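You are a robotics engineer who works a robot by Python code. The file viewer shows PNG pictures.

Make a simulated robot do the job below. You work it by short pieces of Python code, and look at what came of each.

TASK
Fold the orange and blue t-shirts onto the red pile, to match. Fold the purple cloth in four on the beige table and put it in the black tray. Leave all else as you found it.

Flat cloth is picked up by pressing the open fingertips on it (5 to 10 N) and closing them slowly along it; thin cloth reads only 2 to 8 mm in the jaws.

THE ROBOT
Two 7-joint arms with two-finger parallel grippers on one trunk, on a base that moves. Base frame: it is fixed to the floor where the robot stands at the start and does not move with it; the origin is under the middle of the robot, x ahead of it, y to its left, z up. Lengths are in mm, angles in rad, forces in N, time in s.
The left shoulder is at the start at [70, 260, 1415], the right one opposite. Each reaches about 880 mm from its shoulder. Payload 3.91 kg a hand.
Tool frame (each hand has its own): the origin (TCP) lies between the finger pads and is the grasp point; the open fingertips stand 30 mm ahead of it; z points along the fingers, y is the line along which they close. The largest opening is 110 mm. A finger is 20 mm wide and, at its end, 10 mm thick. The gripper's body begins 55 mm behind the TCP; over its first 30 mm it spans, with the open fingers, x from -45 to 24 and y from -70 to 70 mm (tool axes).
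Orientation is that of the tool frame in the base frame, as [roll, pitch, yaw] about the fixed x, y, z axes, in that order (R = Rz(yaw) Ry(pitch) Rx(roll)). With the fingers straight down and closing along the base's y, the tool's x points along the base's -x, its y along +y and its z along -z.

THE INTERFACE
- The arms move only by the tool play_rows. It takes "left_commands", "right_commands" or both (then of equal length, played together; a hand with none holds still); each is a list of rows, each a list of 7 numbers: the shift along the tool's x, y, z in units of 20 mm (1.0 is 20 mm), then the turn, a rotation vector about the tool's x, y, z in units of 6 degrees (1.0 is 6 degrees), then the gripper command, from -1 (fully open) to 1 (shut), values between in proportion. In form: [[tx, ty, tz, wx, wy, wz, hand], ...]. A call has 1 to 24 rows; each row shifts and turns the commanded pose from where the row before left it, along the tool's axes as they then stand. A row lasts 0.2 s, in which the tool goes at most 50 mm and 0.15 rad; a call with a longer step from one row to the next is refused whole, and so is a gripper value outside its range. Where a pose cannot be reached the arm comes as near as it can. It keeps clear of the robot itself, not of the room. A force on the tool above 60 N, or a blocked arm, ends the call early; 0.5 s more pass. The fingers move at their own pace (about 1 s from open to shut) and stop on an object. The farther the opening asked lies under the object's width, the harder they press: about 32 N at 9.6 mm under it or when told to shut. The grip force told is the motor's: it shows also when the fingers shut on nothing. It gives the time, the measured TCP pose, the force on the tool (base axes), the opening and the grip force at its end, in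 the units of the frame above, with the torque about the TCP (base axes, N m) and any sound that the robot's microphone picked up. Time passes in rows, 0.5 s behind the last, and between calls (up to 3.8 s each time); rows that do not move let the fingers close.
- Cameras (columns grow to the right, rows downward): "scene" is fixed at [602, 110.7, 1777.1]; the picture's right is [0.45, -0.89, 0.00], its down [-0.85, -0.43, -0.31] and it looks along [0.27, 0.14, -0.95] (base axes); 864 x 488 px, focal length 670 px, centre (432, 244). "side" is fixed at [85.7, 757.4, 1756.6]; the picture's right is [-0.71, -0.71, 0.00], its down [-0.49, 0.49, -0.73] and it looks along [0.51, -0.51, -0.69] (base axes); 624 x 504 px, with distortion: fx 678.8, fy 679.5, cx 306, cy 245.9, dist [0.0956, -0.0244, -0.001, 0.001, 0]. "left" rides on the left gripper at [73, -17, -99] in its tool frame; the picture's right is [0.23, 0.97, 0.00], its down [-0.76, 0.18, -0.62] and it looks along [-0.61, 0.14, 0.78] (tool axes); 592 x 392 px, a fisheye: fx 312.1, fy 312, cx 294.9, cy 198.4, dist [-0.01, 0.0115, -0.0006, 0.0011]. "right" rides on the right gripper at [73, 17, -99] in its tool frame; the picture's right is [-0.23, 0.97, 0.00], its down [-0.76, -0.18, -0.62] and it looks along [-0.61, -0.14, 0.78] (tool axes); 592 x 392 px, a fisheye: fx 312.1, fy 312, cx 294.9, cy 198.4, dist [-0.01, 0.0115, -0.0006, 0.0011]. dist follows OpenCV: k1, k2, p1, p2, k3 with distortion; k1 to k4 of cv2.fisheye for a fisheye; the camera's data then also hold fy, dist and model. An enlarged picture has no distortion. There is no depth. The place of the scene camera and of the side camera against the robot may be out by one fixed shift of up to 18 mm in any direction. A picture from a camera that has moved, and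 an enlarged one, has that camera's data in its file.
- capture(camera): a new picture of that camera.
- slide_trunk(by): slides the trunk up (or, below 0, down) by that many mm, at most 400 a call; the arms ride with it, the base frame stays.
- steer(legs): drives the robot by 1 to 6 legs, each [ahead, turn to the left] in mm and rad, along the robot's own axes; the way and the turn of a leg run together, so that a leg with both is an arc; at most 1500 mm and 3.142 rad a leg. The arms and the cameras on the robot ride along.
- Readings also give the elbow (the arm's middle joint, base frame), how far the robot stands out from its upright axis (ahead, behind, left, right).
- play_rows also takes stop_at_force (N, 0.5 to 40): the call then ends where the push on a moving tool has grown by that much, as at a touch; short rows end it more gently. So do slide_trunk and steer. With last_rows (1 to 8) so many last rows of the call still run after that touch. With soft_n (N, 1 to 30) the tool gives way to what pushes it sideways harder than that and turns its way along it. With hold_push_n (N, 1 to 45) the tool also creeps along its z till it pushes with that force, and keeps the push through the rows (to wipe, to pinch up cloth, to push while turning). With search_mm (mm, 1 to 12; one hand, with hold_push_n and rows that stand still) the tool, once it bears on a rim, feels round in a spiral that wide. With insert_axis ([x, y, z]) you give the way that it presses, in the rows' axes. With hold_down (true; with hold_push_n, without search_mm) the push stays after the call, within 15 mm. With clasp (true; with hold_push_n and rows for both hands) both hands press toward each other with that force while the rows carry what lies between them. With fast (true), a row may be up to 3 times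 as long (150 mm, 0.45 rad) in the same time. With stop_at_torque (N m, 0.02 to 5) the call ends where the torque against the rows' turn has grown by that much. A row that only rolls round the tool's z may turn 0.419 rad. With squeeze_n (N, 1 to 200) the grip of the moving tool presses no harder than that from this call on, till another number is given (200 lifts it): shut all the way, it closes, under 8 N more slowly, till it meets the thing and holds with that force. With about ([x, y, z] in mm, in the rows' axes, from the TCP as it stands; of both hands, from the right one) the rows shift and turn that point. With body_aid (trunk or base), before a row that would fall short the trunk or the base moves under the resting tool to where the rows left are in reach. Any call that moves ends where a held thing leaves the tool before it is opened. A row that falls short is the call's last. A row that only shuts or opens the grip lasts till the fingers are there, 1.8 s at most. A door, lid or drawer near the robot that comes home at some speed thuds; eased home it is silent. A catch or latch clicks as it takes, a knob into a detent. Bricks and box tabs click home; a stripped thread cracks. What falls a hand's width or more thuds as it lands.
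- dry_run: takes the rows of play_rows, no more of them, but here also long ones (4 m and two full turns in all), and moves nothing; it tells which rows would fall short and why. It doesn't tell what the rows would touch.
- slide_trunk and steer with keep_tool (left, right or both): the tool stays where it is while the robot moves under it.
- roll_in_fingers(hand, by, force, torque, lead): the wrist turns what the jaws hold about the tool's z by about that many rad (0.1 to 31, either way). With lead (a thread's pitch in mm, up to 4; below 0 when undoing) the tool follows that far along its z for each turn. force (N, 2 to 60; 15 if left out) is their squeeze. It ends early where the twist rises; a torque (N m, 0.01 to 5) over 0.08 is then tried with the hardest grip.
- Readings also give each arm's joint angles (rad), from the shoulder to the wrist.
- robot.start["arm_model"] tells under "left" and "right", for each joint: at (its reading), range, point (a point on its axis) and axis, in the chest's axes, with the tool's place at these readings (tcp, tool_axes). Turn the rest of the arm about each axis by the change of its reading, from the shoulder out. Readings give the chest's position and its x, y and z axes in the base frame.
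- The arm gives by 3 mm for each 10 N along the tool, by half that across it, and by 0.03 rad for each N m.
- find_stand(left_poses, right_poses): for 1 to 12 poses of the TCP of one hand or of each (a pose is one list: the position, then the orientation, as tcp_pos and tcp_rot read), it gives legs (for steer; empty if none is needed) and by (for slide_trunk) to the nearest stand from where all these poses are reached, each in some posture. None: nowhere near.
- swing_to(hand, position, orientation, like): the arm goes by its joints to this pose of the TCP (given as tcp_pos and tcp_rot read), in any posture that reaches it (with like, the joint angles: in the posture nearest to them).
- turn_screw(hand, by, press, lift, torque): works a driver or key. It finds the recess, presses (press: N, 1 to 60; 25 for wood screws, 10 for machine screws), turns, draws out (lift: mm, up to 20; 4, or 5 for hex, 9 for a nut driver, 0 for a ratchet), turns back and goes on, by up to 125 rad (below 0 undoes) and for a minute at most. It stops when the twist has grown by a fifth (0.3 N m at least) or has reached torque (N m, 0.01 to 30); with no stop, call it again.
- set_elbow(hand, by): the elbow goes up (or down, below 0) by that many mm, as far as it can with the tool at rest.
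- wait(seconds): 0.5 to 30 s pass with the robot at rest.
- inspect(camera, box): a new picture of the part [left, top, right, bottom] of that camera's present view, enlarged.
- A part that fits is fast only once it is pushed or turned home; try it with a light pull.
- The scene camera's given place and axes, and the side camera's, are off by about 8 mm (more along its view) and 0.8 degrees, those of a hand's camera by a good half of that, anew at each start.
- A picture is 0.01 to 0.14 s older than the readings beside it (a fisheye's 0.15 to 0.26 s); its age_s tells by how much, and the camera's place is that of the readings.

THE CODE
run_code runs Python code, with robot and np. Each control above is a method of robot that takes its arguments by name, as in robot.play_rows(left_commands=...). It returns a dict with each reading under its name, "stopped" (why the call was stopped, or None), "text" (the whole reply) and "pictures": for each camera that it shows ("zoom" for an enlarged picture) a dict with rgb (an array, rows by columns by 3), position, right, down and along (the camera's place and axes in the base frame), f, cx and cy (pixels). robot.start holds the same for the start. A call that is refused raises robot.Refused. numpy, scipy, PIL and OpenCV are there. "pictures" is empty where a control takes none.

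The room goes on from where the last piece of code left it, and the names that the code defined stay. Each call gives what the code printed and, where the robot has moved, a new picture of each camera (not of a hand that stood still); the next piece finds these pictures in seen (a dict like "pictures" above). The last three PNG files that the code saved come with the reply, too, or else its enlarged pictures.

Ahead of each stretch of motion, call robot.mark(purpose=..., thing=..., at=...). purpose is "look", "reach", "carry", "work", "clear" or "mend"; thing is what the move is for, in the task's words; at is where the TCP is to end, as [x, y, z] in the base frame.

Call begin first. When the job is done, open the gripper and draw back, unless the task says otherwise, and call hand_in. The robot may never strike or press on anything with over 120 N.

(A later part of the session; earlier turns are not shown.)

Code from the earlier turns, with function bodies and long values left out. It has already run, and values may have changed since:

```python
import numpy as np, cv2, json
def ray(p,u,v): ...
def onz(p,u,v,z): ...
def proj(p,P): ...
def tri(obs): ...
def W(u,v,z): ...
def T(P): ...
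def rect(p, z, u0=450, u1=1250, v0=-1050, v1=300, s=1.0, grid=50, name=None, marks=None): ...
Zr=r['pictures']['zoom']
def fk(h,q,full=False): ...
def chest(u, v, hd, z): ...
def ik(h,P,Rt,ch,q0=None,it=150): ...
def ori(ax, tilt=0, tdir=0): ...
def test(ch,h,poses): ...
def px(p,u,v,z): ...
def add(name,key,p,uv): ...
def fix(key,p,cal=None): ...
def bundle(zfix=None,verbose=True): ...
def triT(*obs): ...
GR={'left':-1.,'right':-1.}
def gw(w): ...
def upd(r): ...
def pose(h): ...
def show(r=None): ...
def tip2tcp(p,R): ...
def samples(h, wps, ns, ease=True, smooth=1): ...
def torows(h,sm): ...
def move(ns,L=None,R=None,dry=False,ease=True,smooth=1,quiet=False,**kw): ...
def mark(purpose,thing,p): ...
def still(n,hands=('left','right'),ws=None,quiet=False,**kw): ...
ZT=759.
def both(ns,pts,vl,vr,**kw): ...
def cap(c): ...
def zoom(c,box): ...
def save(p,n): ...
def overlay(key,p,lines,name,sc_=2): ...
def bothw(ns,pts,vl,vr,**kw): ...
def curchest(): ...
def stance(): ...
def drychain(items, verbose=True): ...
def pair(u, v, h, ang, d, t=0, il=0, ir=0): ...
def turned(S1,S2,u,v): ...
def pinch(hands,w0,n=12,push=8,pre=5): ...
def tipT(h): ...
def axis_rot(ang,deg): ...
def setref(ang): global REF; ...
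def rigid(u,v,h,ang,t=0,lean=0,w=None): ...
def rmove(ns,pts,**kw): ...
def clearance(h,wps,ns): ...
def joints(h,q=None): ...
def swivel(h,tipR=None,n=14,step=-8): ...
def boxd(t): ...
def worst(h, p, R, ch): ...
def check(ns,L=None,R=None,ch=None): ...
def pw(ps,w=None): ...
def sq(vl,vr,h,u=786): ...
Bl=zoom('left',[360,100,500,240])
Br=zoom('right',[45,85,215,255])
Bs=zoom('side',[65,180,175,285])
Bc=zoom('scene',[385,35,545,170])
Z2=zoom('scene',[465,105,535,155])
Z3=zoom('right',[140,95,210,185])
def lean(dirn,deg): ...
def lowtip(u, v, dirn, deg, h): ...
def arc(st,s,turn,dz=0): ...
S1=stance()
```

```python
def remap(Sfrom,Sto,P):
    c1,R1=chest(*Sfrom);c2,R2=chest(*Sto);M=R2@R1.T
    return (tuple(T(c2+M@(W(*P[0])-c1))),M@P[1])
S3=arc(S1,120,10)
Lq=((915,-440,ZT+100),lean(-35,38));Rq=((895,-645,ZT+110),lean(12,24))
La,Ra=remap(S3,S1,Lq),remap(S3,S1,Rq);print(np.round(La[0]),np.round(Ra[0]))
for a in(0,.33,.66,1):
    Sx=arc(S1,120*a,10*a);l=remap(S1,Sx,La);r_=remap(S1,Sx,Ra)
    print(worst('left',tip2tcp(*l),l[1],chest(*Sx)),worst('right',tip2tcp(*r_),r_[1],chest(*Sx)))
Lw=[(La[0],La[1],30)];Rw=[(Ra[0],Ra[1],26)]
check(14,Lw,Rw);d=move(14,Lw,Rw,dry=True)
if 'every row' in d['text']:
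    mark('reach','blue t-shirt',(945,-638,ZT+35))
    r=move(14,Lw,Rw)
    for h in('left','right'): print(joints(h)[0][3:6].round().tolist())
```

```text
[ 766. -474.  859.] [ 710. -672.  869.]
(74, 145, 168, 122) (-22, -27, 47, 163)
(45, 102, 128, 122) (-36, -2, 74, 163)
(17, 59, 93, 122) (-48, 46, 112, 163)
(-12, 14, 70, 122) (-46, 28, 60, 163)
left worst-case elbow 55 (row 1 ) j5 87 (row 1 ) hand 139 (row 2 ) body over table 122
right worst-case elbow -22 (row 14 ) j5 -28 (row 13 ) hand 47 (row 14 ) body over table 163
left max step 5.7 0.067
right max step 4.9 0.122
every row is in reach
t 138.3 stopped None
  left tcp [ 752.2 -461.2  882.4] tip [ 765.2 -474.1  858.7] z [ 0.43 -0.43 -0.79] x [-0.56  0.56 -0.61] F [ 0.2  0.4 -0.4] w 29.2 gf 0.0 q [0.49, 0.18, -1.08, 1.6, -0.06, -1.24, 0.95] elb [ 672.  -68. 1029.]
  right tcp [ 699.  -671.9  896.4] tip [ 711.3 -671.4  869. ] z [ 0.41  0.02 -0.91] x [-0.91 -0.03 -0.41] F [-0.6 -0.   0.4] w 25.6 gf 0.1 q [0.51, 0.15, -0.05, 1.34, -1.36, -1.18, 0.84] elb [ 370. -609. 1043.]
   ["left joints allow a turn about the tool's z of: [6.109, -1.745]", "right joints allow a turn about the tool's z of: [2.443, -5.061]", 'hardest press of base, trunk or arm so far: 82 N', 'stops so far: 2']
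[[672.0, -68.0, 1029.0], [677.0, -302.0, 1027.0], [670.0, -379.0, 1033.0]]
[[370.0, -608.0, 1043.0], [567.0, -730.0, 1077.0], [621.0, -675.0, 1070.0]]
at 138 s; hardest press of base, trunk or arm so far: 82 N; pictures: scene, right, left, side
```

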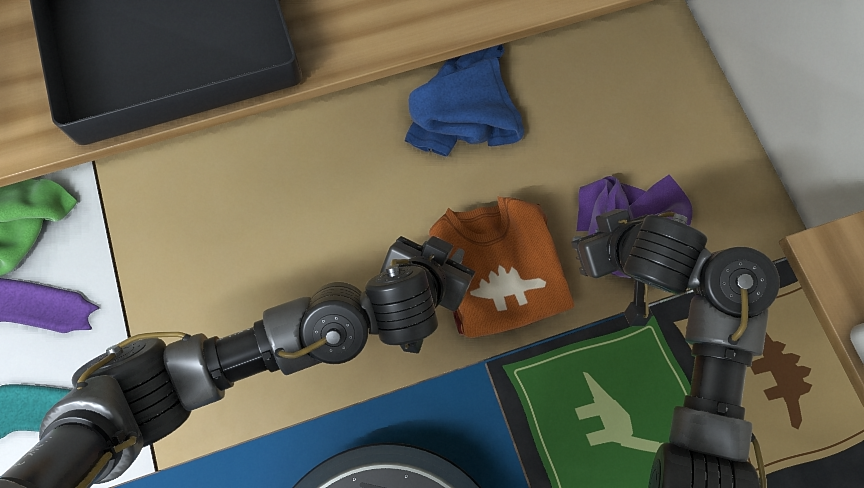

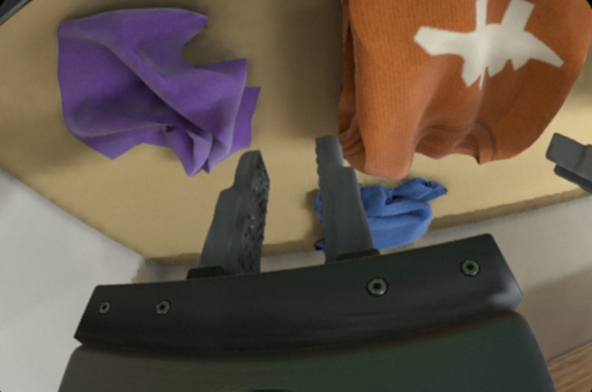

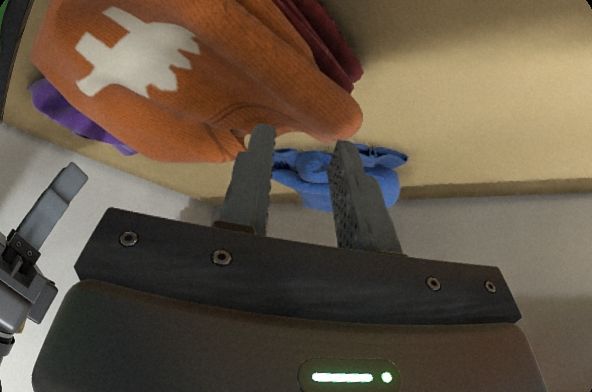

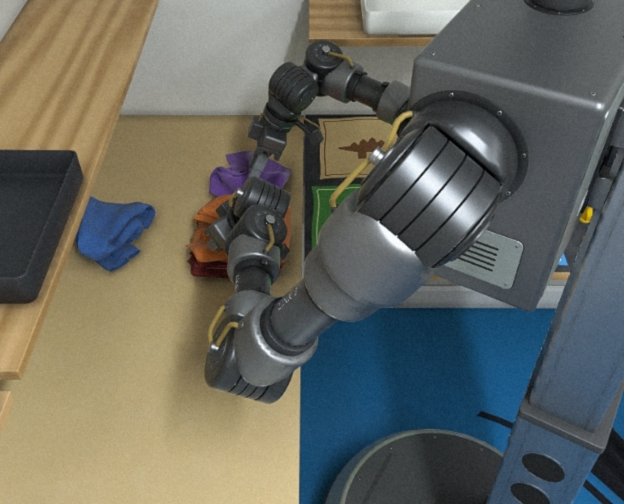

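```python
def actual():
    out={}
    for h in('left','right'):
        P,A=joints(h);out[h]=[(n,round(boxd(P[i])[0]),boxd(P[i])[1]) for n,i in(('elb',3),('j5',4),('j6',5))]
    print(out)
r=upd(robot.steer(legs=[[20,0.175],[98,0]]));show();print([float(x) for x in stance()]);actual()
Lp=(lowtip(990,-503,-40,38,14),lean(-40,38));Rp=(lowtip(947,-638,12,25,14),lean(12,25))
Lw=[((970,-487,ZT+50),Lp[1],None),(Lp[0],Lp[1],None)];Rw=[((935,-640,ZT+60),Rp[1],None),(Rp[0],Rp[1],None)]
check([4,4],Lw,Rw);d=move([4,4],Lw,Rw,dry=True)
```

```text
t 140.8 stopped None
  left tcp [ 896.2 -420.2  883.3] tip [ 911.3 -430.9  859.7] z [ 0.5  -0.36 -0.79] x [-0.64  0.45 -0.62] F [ 0.1 -0.2 -0.1] w 29.2 gf 0.0 q [0.49, 0.19, -1.08, 1.6, -0.06, -1.23, 0.95] elb [ 750.  -46. 1028.]
  right tcp [ 880.  -637.9  897.9] tip [ 892.  -635.4  870.5] z [ 0.4   0.08 -0.91] x [-0.89 -0.18 -0.41] F [-0.6  0.4  0.7] w 25.6 gf 0.0 q [0.52, 0.16, -0.05, 1.34, -1.36, -1.18, 0.84] elb [ 546. -632. 1044.]
   ['hardest press of base, trunk or arm so far: 82 N', 'stops so far: 2']
[396.3, -234.1, -21.1, 1353.9]
{'left': [('elb', 195, 'shelf'), ('j5', 154, 'shelf'), ('j6', 146, 'shelf')], 'right': [('elb', 158, 'shelf2'), ('j5', 175, 'shelf2'), ('j6', 132, 'shelf')]}
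left worst-case elbow -6 (row 1 ) j5 -17 (row 4 ) hand 59 (row 3 ) body over table 42
right worst-case elbow -38 (row 1 ) j5 -21 (row 4 ) hand 48 (row 4 ) body over table 69
left max step 28.1 0.025
right max step 19.7 0.005
every row is in reach
at 141 s; hardest press of base, trunk or arm so far: 82 N; pictures: scene, right, left, side
```

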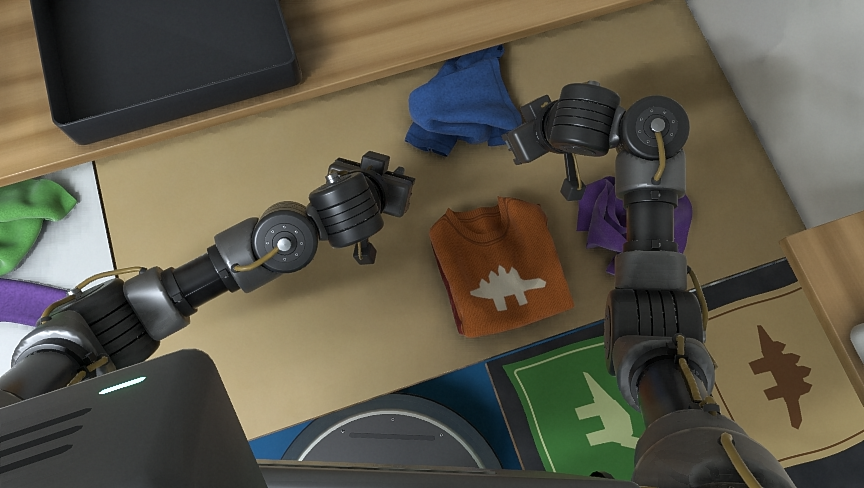

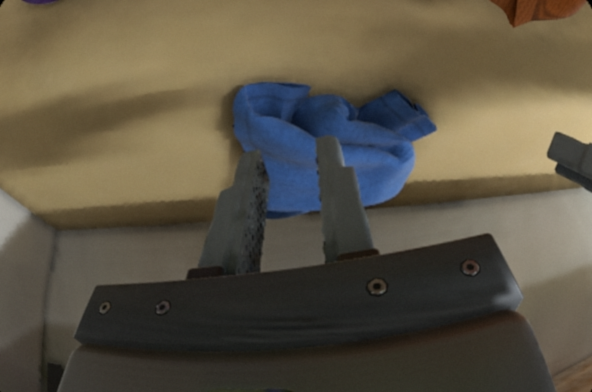

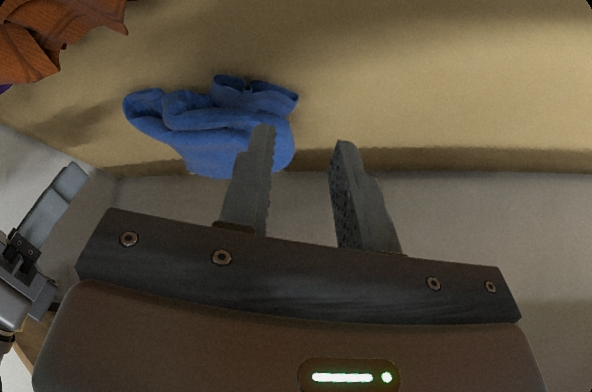

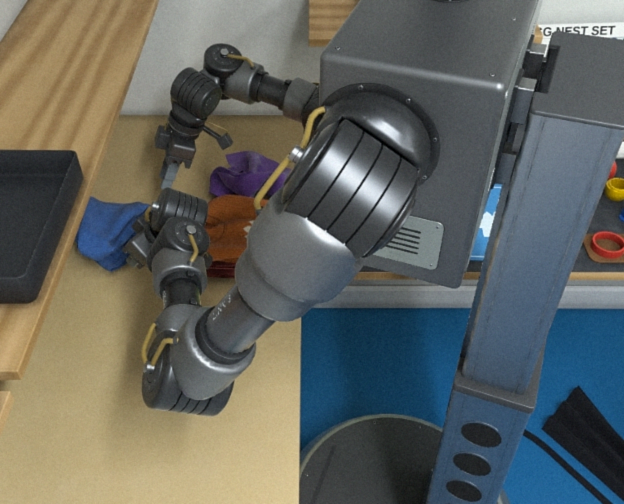

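```python
Zr_=zoom('right',[220,60,450,170]);Zl_=zoom('left',[110,55,320,150])
def fingers(u,v,dirn,w):
    a=np.deg2rad(dirn+90);e=np.array([np.cos(a),np.sin(a)]);return [tuple(np.array([u,v])+s*e*k) for s in(-1,1) for k in(w/2,w/2+10)]
mk=fingers(951,-638,20,26)+fingers(991,-504,-40,29)
rect(fix('right',Zr_),ZT+3,u0=910,u1=1050,v0=-700,v1=-460,s=4,grid=20,name='a.png',marks=mk)
rect(fix('left',Zl_),ZT+5,u0=910,u1=1050,v0=-700,v1=-460,s=4,grid=20,name='b.png',marks=mk);
```

```text
at 141 s; hardest press of base, trunk or arm so far: 82 N; pictures: a.png, b.png
```

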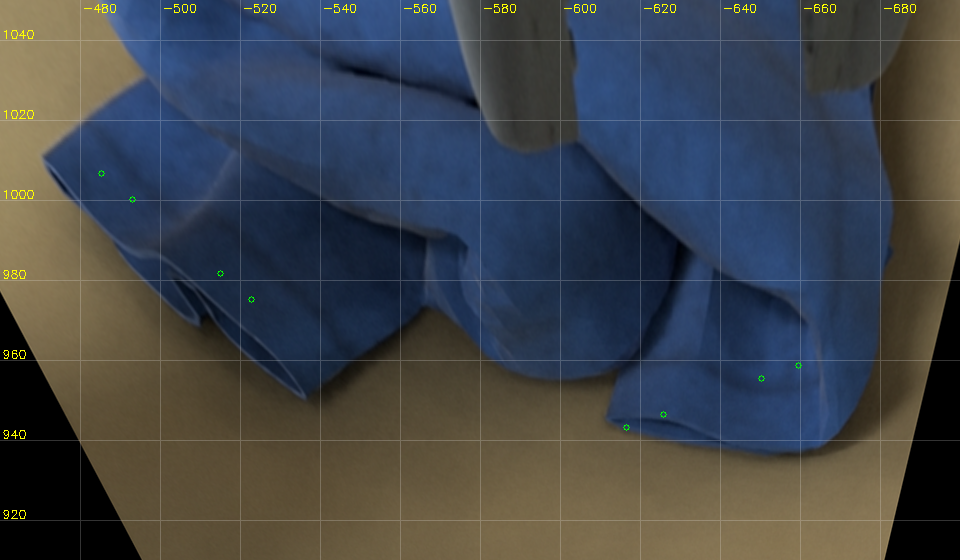

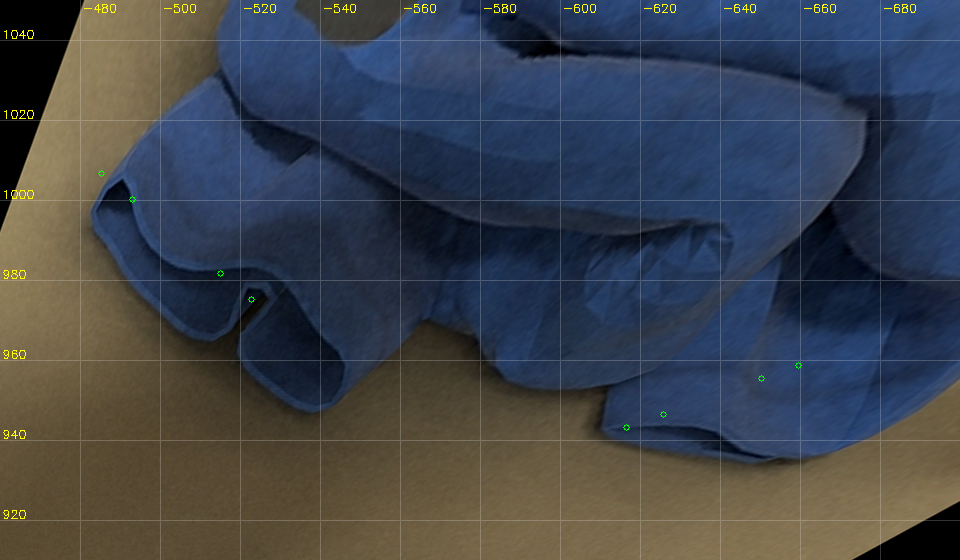

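```python
def pinch(hands,ws,push=7,pre=5):
    a={}
    for h in hands:
        w=ws[h] if isinstance(ws,dict) else ws
        a[h+'_commands']=[[0,0,0,0,0,0,GR[h]]]*pre+[[0,0,0,0,0,0,gw(x)] for x in w]+[[0,0,0,0,0,0,1.0]]*2;GR[h]=1.0
    r=upd(robot.play_rows(**a,hold_push_n=push));show(r);return r
Lp=(lowtip(987,-500,-40,39,13),lean(-40,39));Rp=(lowtip(948,-640,20,28,13),lean(20,28))
Lw=[((945,-462,ZT+48),Lp[1],None),(Lp[0],Lp[1],None)];Rw=[((922,-648,ZT+55),Rp[1],None),(Rp[0],Rp[1],None)]
check([4,5],Lw,Rw)
for h,w in(('left',Lw),('right',Rw)): print(h,min(round(boxd(T(p-190*R[:,2]))[0]) for p,R,g in samples(h,w,[4,5])))
d=move([4,5],Lw,Rw,dry=True)
if 'every row' in d['text']:
    r=move([4,5],Lw,Rw);actual()
    if not r['stopped']:
        r=pinch(('left','right'),[18,9],pre=7);actual()
        save(zoom('right',[190,60,400,240]),'b.png');save(zoom('left',[200,50,410,230]),'c.png')
```

```text
left worst-case elbow -6 (row 1 ) j5 1 (row 3 ) hand 75 (row 2 ) body over table 39
right worst-case elbow -40 (row 1 ) j5 -1 (row 6 ) hand 64 (row 2 ) body over table 62
left 140
right 129
left max step 20.5 0.026
right max step 19.4 0.049
every row is in reach
t 143.1 stopped None
  left tcp [ 979.4 -493.3  800.9] tip [ 993.8 -505.4  777.5] z [ 0.48 -0.4  -0.78] x [-0.6   0.5  -0.62] F [0.3 0.6 0.2] w 29.2 gf 0.1 q [0.66, -0.08, -1.05, 0.8, -0.1, -0.7, 0.86] elb [ 764. -158. 1068.]
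  right tcp [ 943.9 -643.1  802.3] tip [ 957.1 -638.2  775.8] z [ 0.44  0.16 -0.88] x [-0.83 -0.3  -0.47] F [-0.5  0.1  0.9] w 25.6 gf 0.0 q [0.65, 0.16, -0.31, 0.76, -0.74, -0.73, 0.2] elb [ 585. -639. 1073.]
   ["left joints allow a turn about the tool's z of: [5.585, -1.047]", "right joints allow a turn about the tool's z of: [2.793, -4.887]", 'hardest press of base, trunk or arm so far: 82 N', 'stops so far: 2']
{'left': [('elb', 173, 'shelf'), ('j5', 130, 'shelf'), ('j6', 143, 'shelf')], 'right': [('elb', 146, 'shelf2'), ('j5', 164, 'shelf'), ('j6', 137, 'shelf')]}
t 146.4 stopped None
  left tcp [ 986.8 -501.3  791.5] tip [1001.5 -513.7  768.4] z [ 0.49 -0.41 -0.77] x [-0.59  0.49 -0.64] F [-0.4  0.1  6.6] w 3.1 gf 32.4 q [0.69, -0.14, -1.05, 0.63, -0.07, -0.59, 0.85] elb [ 760. -182. 1079.]
  right tcp [ 948.6 -640.7  795.2] tip [ 961.9 -636.   768.7] z [ 0.44  0.16 -0.88] x [-0.83 -0.3  -0.47] F [-1.7 -0.6  6.7] w 2.5 gf 22.4 q [0.67, 0.14, -0.33, 0.69, -0.7, -0.69, 0.16] elb [ 595. -636. 1078.]
   ["left joints allow a turn about the tool's z of: [5.411, -0.698]", "right joints allow a turn about the tool's z of: [2.967, -4.887]", 'hardest press of base, trunk or arm so far: 82 N', 'stops so far: 2']
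{'left': [('elb', 177, 'shelf'), ('j5', 135, 'shelf'), ('j6', 153, 'shelf')], 'right': [('elb', 150, 'shelf2'), ('j5', 165, 'shelf'), ('j6', 143, 'shelf')]}
at 147 s; hardest press of base, trunk or arm so far: 82 N; pictures: scene, right, left, side, b.png, c.png
```

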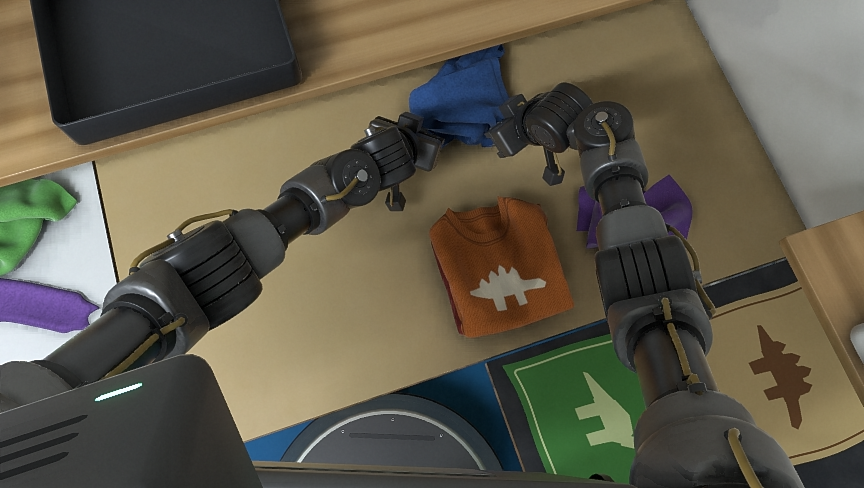

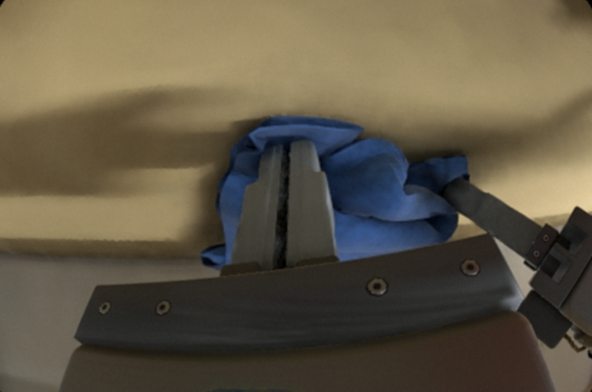

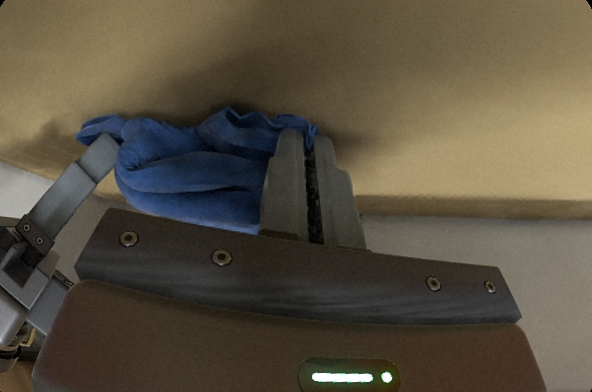

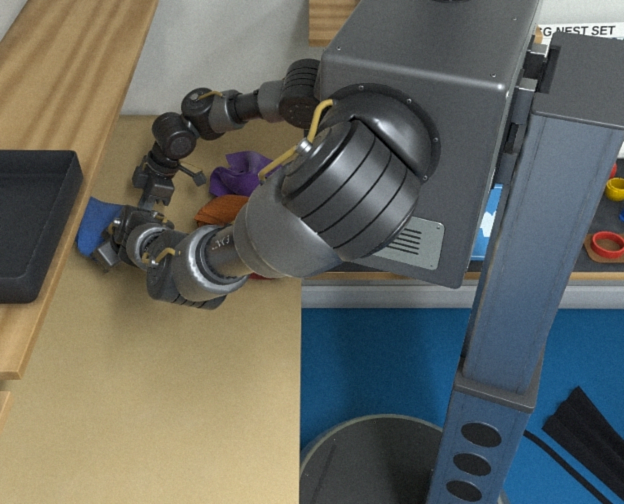

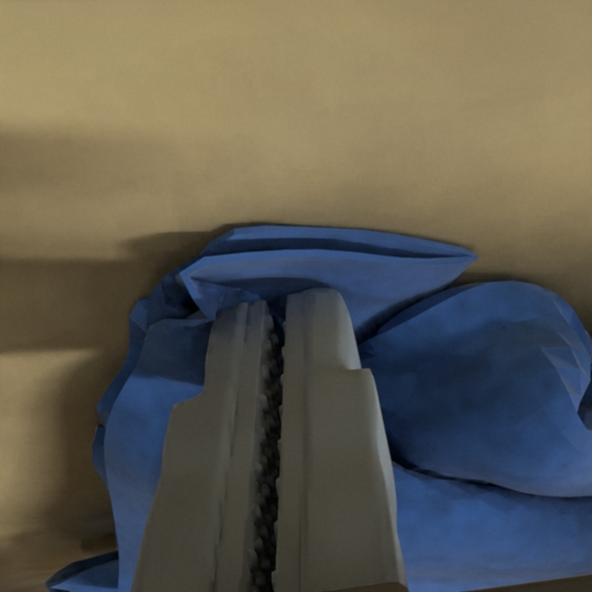

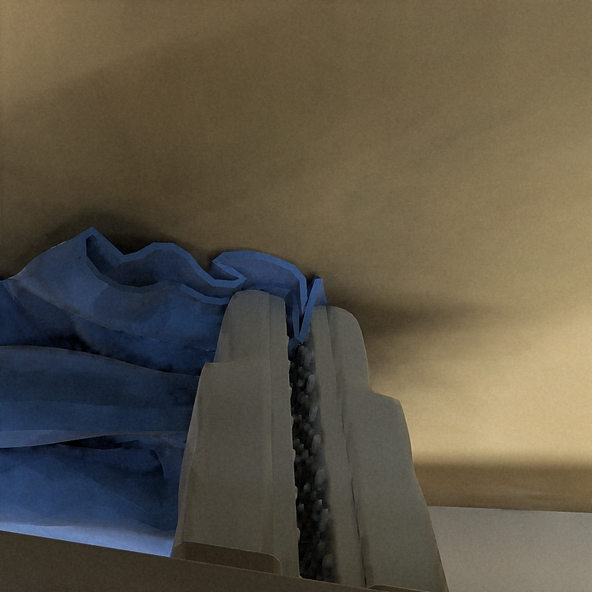

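```python
S1=stance()
def ride(S1,Sx):
    c1,R1=chest(*S1);c2,R2=chest(*Sx);M=R2@R1.T;o=[]
    for h in('left','right'):
        P,A=joints(h);Q=[T(c2+M@(W(*p)-c1)) for p in P];p,R=pose(h)
        o.append(([round(boxd(Q[i])[0]) for i in(3,4,5)],T(c2+M@(p+30*R[:,2]-c1)).round().tolist(),T(c2+M@(p+R@np.array([73,0,-99])-c1)).round().tolist()))
    return o
for a in(0,.2,.4,.6,.8,1): print(ride(S1,arc(S1,-125*a,25.8*a,24)))
mark('carry','blue t-shirt',(945,-340,ZT+60))
r=upd(robot.slide_trunk(by=24));show()
if not r['stopped']:
    r=upd(robot.steer(legs=[[-125,0.45]]));show();print([float(x) for x in stance()]);actual()
```

```text
[([177, 115, 130], [1001.0, -514.0, 792.0], [895.0, -425.0, 845.0]), ([150, 153, 123], [962.0, -636.0, 793.0], [844.0, -679.0, 872.0])]
[([207, 125, 133], [1000.0, -450.0, 792.0], [887.0, -371.0, 845.0]), ([177, 138, 115], [972.0, -576.0, 793.0], [859.0, -629.0, 872.0])]
[([240, 138, 139], [994.0, -387.0, 792.0], [873.0, -319.0, 845.0]), ([206, 127, 111], [977.0, -514.0, 793.0], [869.0, -577.0, 872.0])]
[([277, 156, 148], [981.0, -325.0, 792.0], [855.0, -268.0, 845.0]), ([235, 120, 109], [976.0, -453.0, 793.0], [874.0, -526.0, 872.0])]
[([316, 179, 162], [963.0, -264.0, 792.0], [833.0, -218.0, 845.0]), ([265, 117, 109], [970.0, -392.0, 793.0], [874.0, -474.0, 872.0])]
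[([358, 207, 180], [940.0, -205.0, 792.0], [806.0, -171.0, 845.0]), ([294, 118, 112], [958.0, -332.0, 793.0], [870.0, -422.0, 872.0])]
t 147.6 stopped None
  left tcp [ 988.1 -500.2  810.5] tip [1002.6 -512.4  787.2] z [ 0.48 -0.41 -0.78] x [-0.6   0.49 -0.63] F [ 0.3  0.1 -0.3] w 3.1 gf 32.0 q [0.7, -0.15, -1.06, 0.61, -0.08, -0.58, 0.86] elb [ 761. -184. 1104.]
  right tcp [ 949.2 -640.8  815.3] tip [ 962.4 -635.9  788.8] z [ 0.44  0.16 -0.88] x [-0.83 -0.3  -0.47] F [-0.4 -0.1  0.4] w 2.3 gf 22.5 q [0.67, 0.14, -0.33, 0.67, -0.7, -0.68, 0.15] elb [ 595. -635. 1103.]
   ['hardest press of base, trunk or arm so far: 82 N', 'stops so far: 2']
t 149.8 stopped None
  left tcp [ 920.6 -192.5  811.5] tip [ 939.  -197.   788.2] z [ 0.61 -0.15 -0.78] x [-0.75  0.18 -0.63] F [-0.1 -0.4 -0.4] w 3.1 gf 32.1 q [0.7, -0.15, -1.06, 0.61, -0.08, -0.58, 0.86] elb [ 577.  -11. 1104.]
  right tcp [ 947.9 -335.1  816.4] tip [ 957.6 -324.9  789.9] z [ 0.32  0.34 -0.88] x [-0.61 -0.64 -0.47] F [-0.7 -0.3  0.4] w 2.3 gf 22.6 q [0.67, 0.14, -0.34, 0.68, -0.7, -0.68, 0.15] elb [ 629. -488. 1103.]
   ['hardest press of base, trunk or arm so far: 82 N', 'stops so far: 2']
[274.0, -217.0, 5.3, 1378.2]
{'left': [('elb', 359, 'shelf'), ('j5', 207, 'shelf'), ('j6', 182, 'shelf')], 'right': [('elb', 299, 'shelf2'), ('j5', 116, 'shelf'), ('j6', 112, 'shelf')]}
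at 150 s; hardest press of base, trunk or arm so far: 82 N; pictures: scene, right, left, side
```

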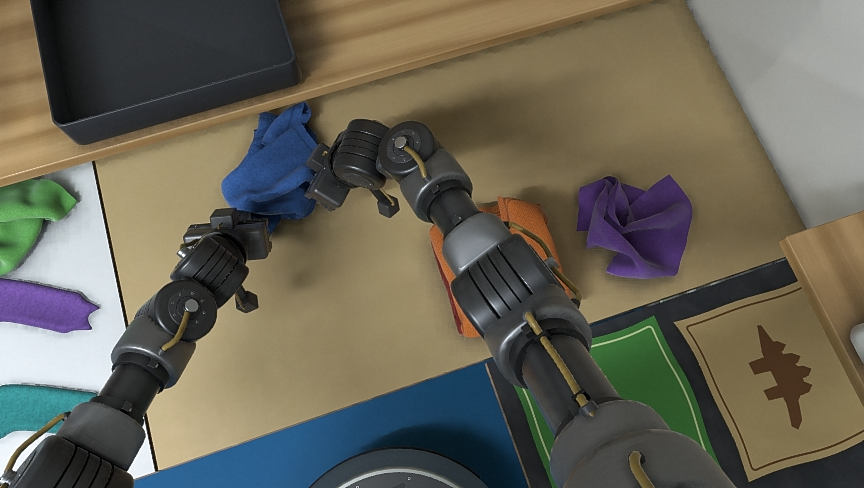

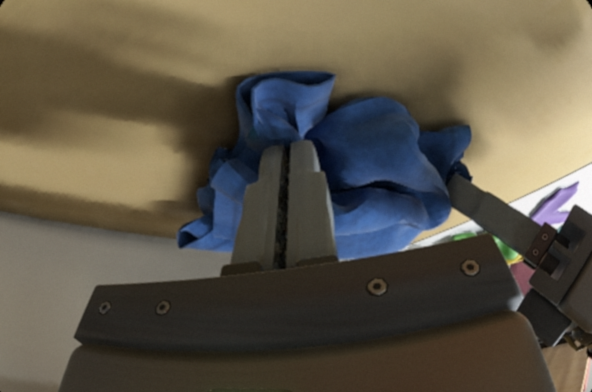

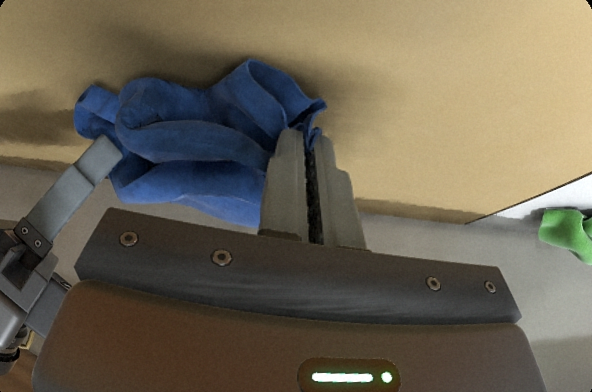

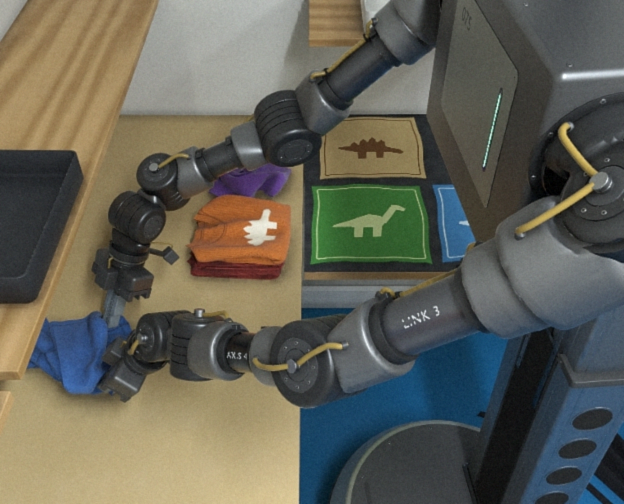

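```python
mark('work','blue t-shirt',(795,-75,ZT+445))
r=upd(robot.steer(legs=[[-85,-0.07]]));print([float(x) for x in stance()],r['stopped']);actual();print(tipT('left'),tipT('right'))
Lw=[((830,-140,ZT+150),lean(-5,45),None),((820,-80,ZT+430),lean(0,58),None)]
Rw=[((835,-355,ZT+125),lean(30,40),None),((820,-350,ZT+355),lean(15,55),None)]
check([7,11],Lw,Rw);d=move([7,11],Lw,Rw,dry=True)
for h,w in(('left',Lw),('right',Rw)): print(h,min(round(boxd(T(p-190*R[:,2]))[0]) for p,R,g in samples(h,w,[7,11])))
```

```text
[192.5, -222.2, 1.1, 1378.2] None
{'left': [('elb', 426, 'shelf'), ('j5', 276, 'shelf'), ('j6', 245, 'shelf')], 'right': [('elb', 267, 'shelf2'), ('j5', 205, 'shelf'), ('j6', 177, 'shelf')]}
[ 855.95228944 -251.28284894  785.9920584 ] [ 865.0309239  -380.42187061  788.35978519]
left worst-case elbow 252 (row 5 ) j5 115 (row 1 ) hand 126 (row 9 ) body over table 56
right worst-case elbow 54 (row 12 ) j5 53 (row 2 ) hand 94 (row 10 ) body over table 81
left max step 27.3 0.039
right max step 21.9 0.048
every row is in reach
left 245
right 179
at 152 s; hardest press of base, trunk or arm so far: 82 N; pictures: scene, right, left, side
```

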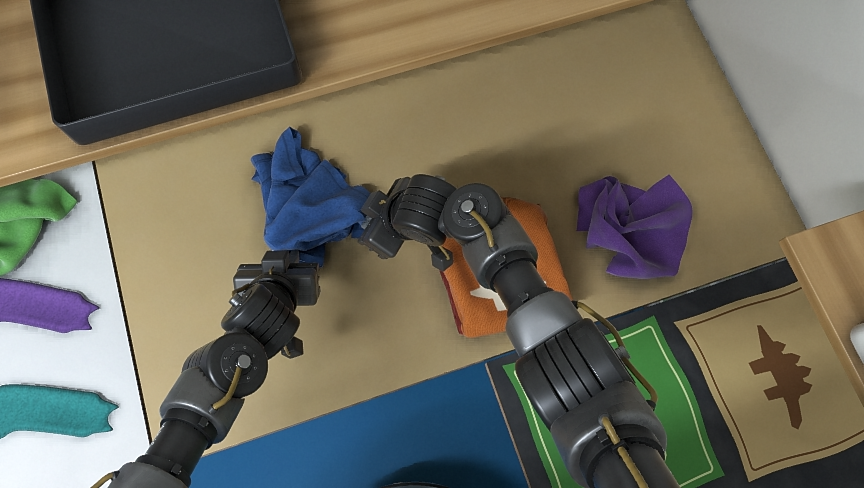

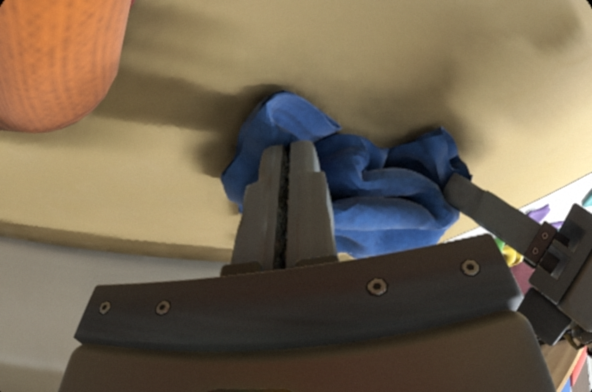

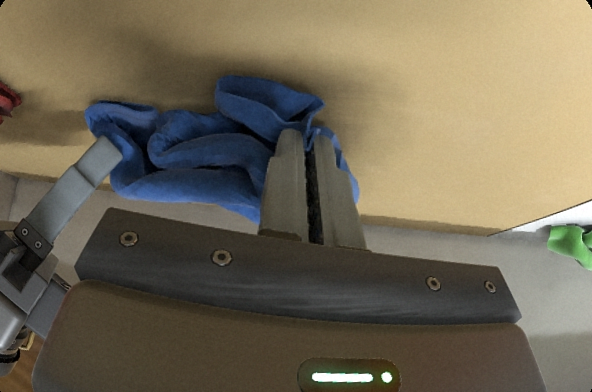

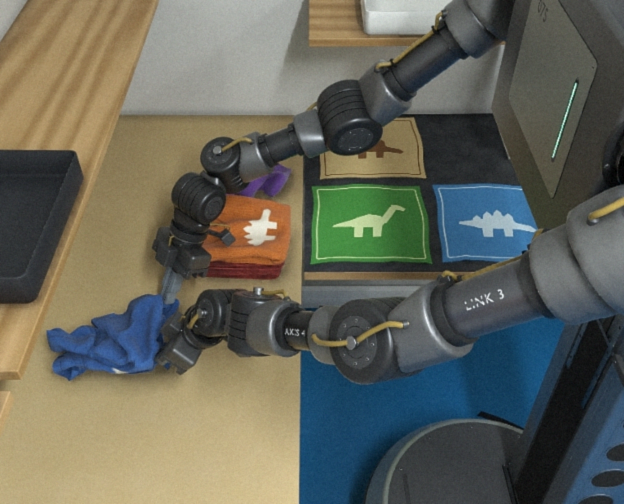

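```python
Lw=[((835,-150,ZT+150),lean(-5,45),None),((820,-85,ZT+430),lean(0,58),None)]
Rw=[((842,-355,ZT+130),lean(30,38),None),((820,-350,ZT+360),lean(15,55),None)]
r=move([7,11],Lw,Rw)
save(zoom('side',[60,180,340,480]),'a.png');save(zoom('scene',[20,100,440,380]),'b.png')
```

```text
t 157.4 stopped None
  left tcp [ 792.5  -85.6 1205.9] tip [ 817.8  -85.7 1189.9] z [ 0.85 -0.   -0.53] x [-0.53 -0.   -0.85] F [ 0.  -0.6 -0.8] w 2.9 gf 32.1 q [0.7, 0.26, -0.71, 2.09, 0.04, -1.68, 0.71] elb [ 511.  123. 1110.]
  right tcp [ 794.3 -356.6 1136.8] tip [ 818.1 -350.3 1119.7] z [ 0.79  0.21 -0.57] x [-0.55 -0.15 -0.82] F [-0.7  0.6 -0.4] w 2.3 gf 21.5 q [1.02, 0.56, -1.02, 2.03, -1.17, -1.1, 2.14] elb [ 561. -656. 1217.]
   ["left joints allow a turn about the tool's z of: [4.189, -2.618]", "right joints allow a turn about the tool's z of: [1.047, -5.76]", 'hardest press of base, trunk or arm so far: 82 N', 'stops so far: 2']
at 158 s; hardest press of base, trunk or arm so far: 82 N; pictures: scene, right, left, side, a.png, b.png
```

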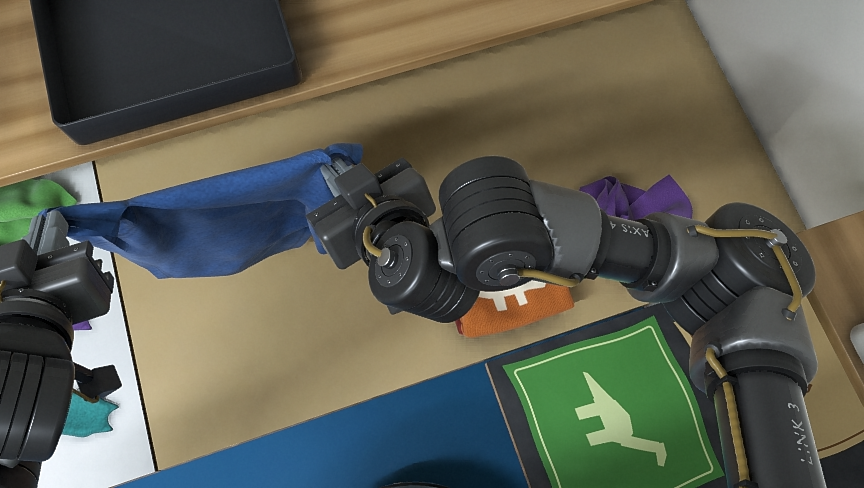

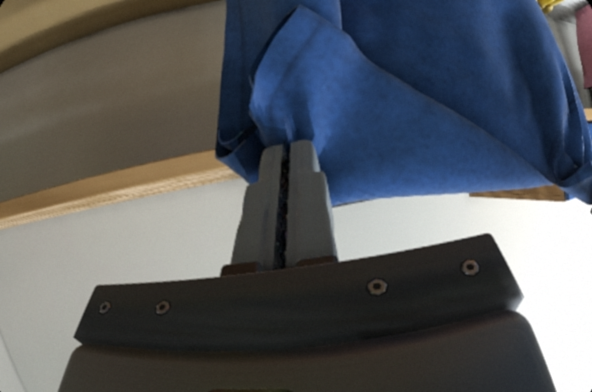

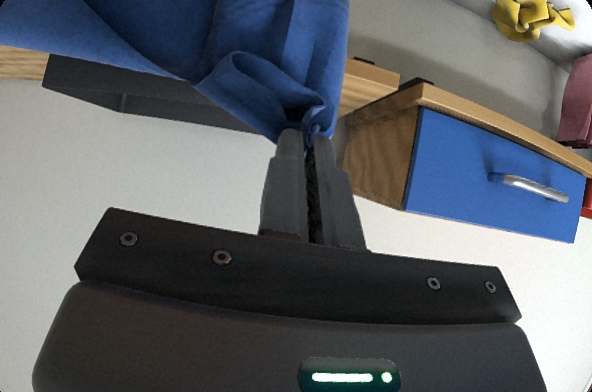

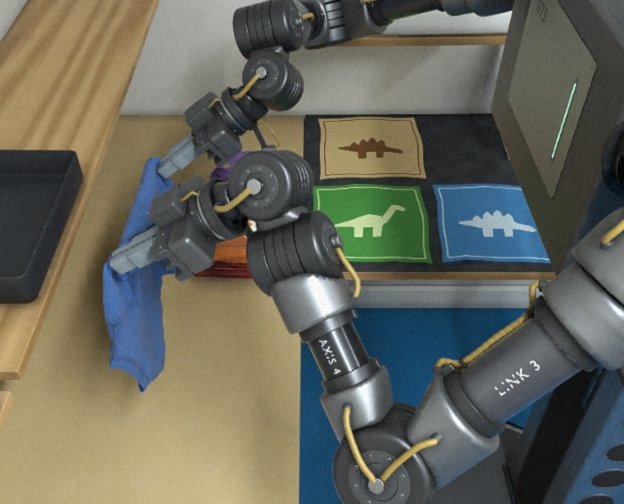

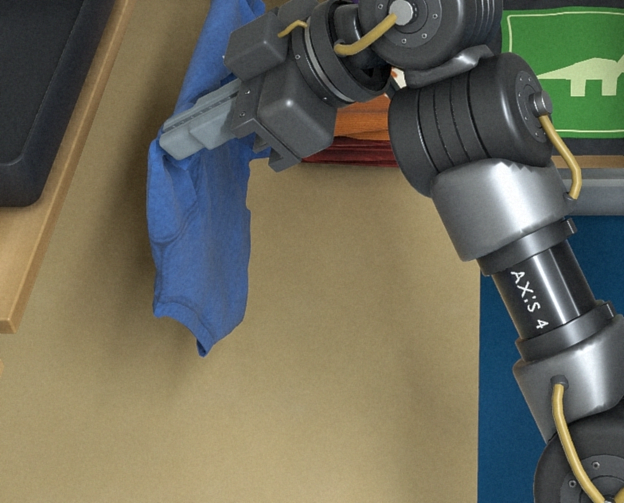

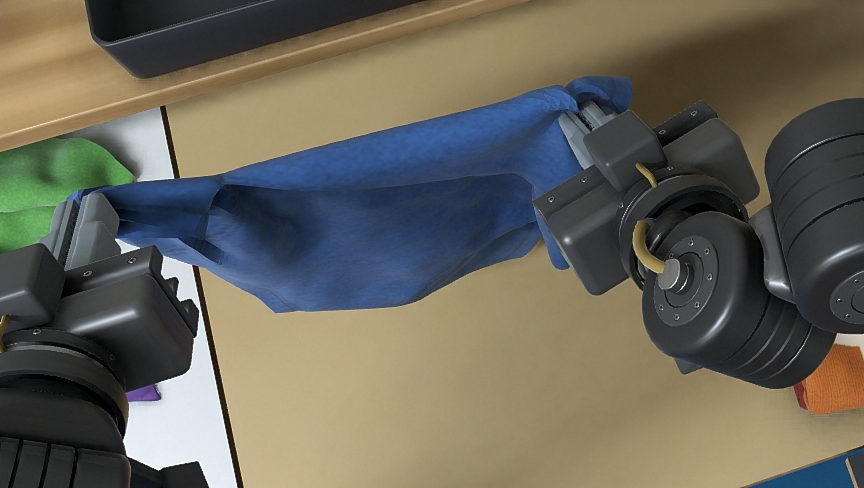

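```python
Zr_=zoom('right',[150,0,592,200]);save(Zr_,'a.png')
Zl_=zoom('left',[0,0,380,180]);save(Zl_,'b.png')
Zs_=zoom('side',[80,230,200,410]);save(Zs_,'c.png')
```

```text
at 158 s; hardest press of base, trunk or arm so far: 82 N; pictures: a.png, b.png, c.png
```

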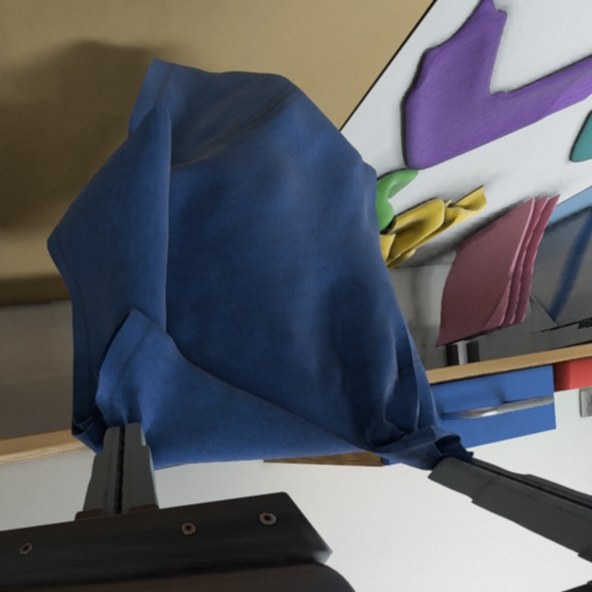

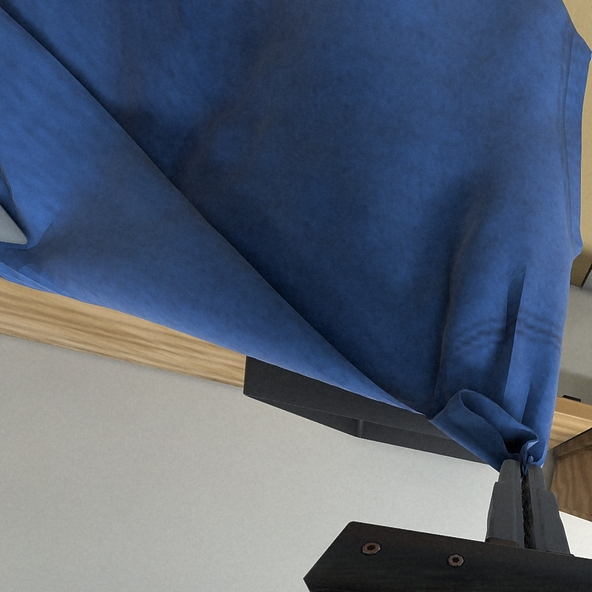

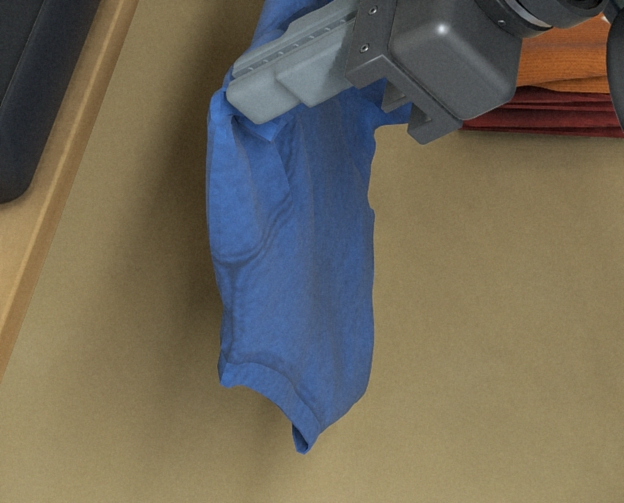

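```python
print('stool foot',T(onz(fix('right',Zr),330,190,0)).round(),T(onz(fix('right',Zr),254,229,0)).round(),'seat',T(onz(fix('right',Zr),160,60,450)).round())
rect(fix('right',Zr),0,u0=-700,u1=400,v0=-1000,v1=200,s=0.7,grid=100,name='a.png')
S1=stance();S2=arc(S1,-170,0)
def hang(u,hl,ll=58,lr=55,vl=-100,vr=-370,dh=98): return ((u,vl,ZT+hl),lean(0,ll)),((u,vr,ZT+hl-dh),lean(10,lr))
drychain([(S2,*hang(570,445,62,58)),(S2,*hang(565,315)),(S2,*hang(700,315))])
for P in(hang(570,445,62,58),hang(565,315),hang(700,315)): print(worst('right',tip2tcp(*P[1]),P[1][1],chest(*S2)))
for a in(0,.5,1): print(ride(S1,arc(S1,-170*a,0)))
```

```text
stool foot [-347. -408.    0.] [-522. -600.    0.] seat [-306. -402.  450.]
right hand would fall short: row 1 (row 1: joint 5, 7 at its end (1 is at the shoulder); short by 21.0 mm and 0.035 rad; another posture of the arm reaches the last pose; with body_aid the robot looks for a place from which the rows are in reach)
(30, 262, 327, 318)
(23, 244, 319, 196)
(69, 244, 258, 196)
[([424, 336, 339], [818.0, -86.0, 1190.0], [670.0, -85.0, 1197.0]), ([171, 336, 312], [818.0, -350.0, 1120.0], [675.0, -388.0, 1133.0])]
[([509, 420, 417], [733.0, -87.0, 1190.0], [585.0, -87.0, 1197.0]), ([158, 380, 393], [733.0, -352.0, 1120.0], [590.0, -390.0, 1133.0])]
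[([594, 504, 498], [648.0, -89.0, 1190.0], [500.0, -89.0, 1197.0]), ([156, 372, 409], [648.0, -354.0, 1120.0], [505.0, -391.0, 1133.0])]
at 158 s; hardest press of base, trunk or arm so far: 82 N; pictures: scene, side, a.png
```

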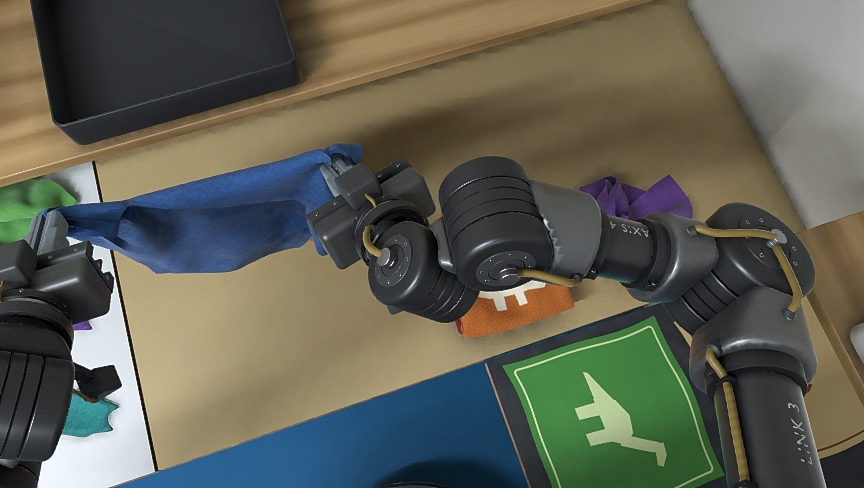

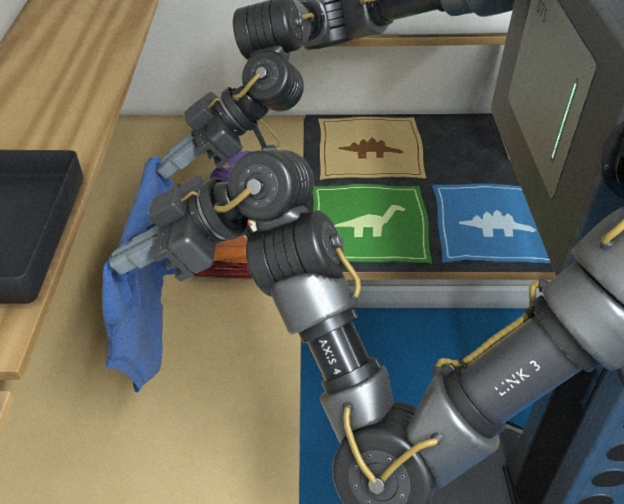

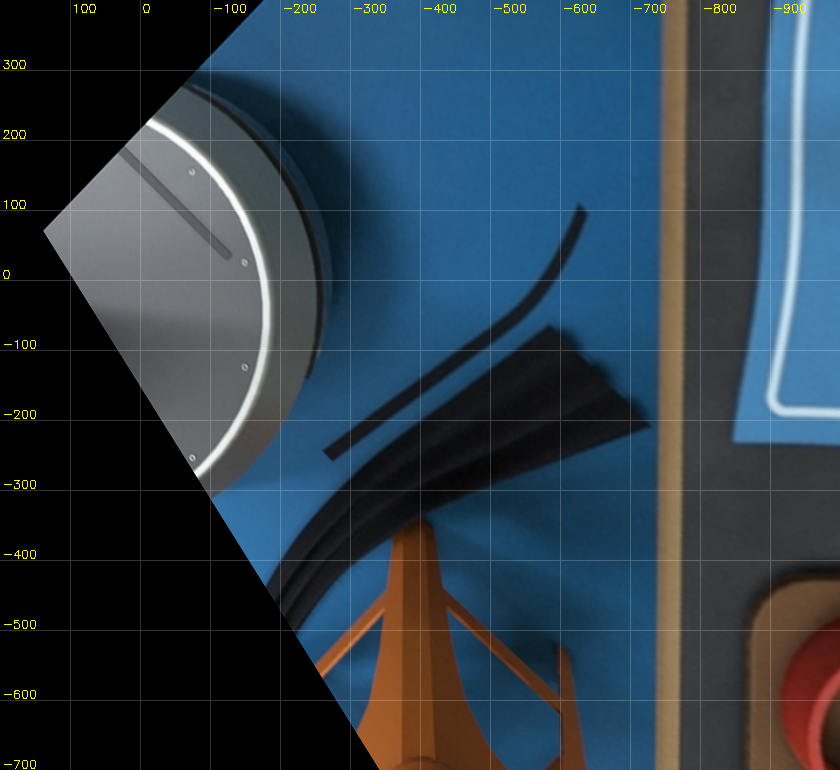

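```python
S1=stance()
for dz in(0,48):
  S2=arc(S1,-85,0,dz)
  for ll,lr in((45,45),(52,48),(38,38)):
    ps=[hang(690,450,55,52),hang(640,430,ll+4,lr+4),hang(590,395,ll,lr),hang(560,350,ll,lr),hang(558,305,ll,lr),hang(660,310,ll,lr),hang(760,310,ll,lr)]
    print(dz,ll,lr,drychain([(S2,*P) for P in ps],False)['text'][:200],min(worst('right',tip2tcp(*P[1]),P[1][1],chest(*S2))[0] for P in ps))
```

```text
0 45 45 right hand would fall short: row 2, 3, 4, 5 (row 2: joint 5, 7 at its end (1 is at the shoulder); short by 40.0 mm and 0.052 rad; another posture of the arm reaches the last pose; with body_aid the ro 15
0 52 48 right hand would fall short: row 2, 3, 4, 5 (row 2: joint 5, 7 at its end (1 is at the shoulder); short by 41.0 mm and 0.0 rad; another posture of the arm reaches the last pose; with body_aid the robo 12
0 38 38 left hand would fall short: row 2, 3, 4 (row 2: joint 6 at its end (1 is at the shoulder); short by 24.0 mm and 0.122 rad; another posture of the arm reaches the last pose; with body_aid the robot loo 21
48 45 45 right hand would fall short: row 3, 4 (row 3: joint 5, 7 at its end (1 is at the shoulder); short by 60.0 mm and 0.07 rad; another posture of the arm reaches the last pose; with body_aid the robot loo 28
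48 52 48 right hand would fall short: row 3, 4, 5, 6 (row 3: joint 5, 7 at its end (1 is at the shoulder); short by 60.0 mm and 0.07 rad; another posture of the arm reaches the last pose; with body_aid the rob 26
48 38 38 left hand would fall short: row 3 (row 3: joint 6 at its end (1 is at the shoulder); short by 39.0 mm and 0.052 rad; another posture of the arm reaches the last pose; with body_aid the robot looks for 34
at 158 s; hardest press of base, trunk or arm so far: 82 N; pictures: scene, side
```

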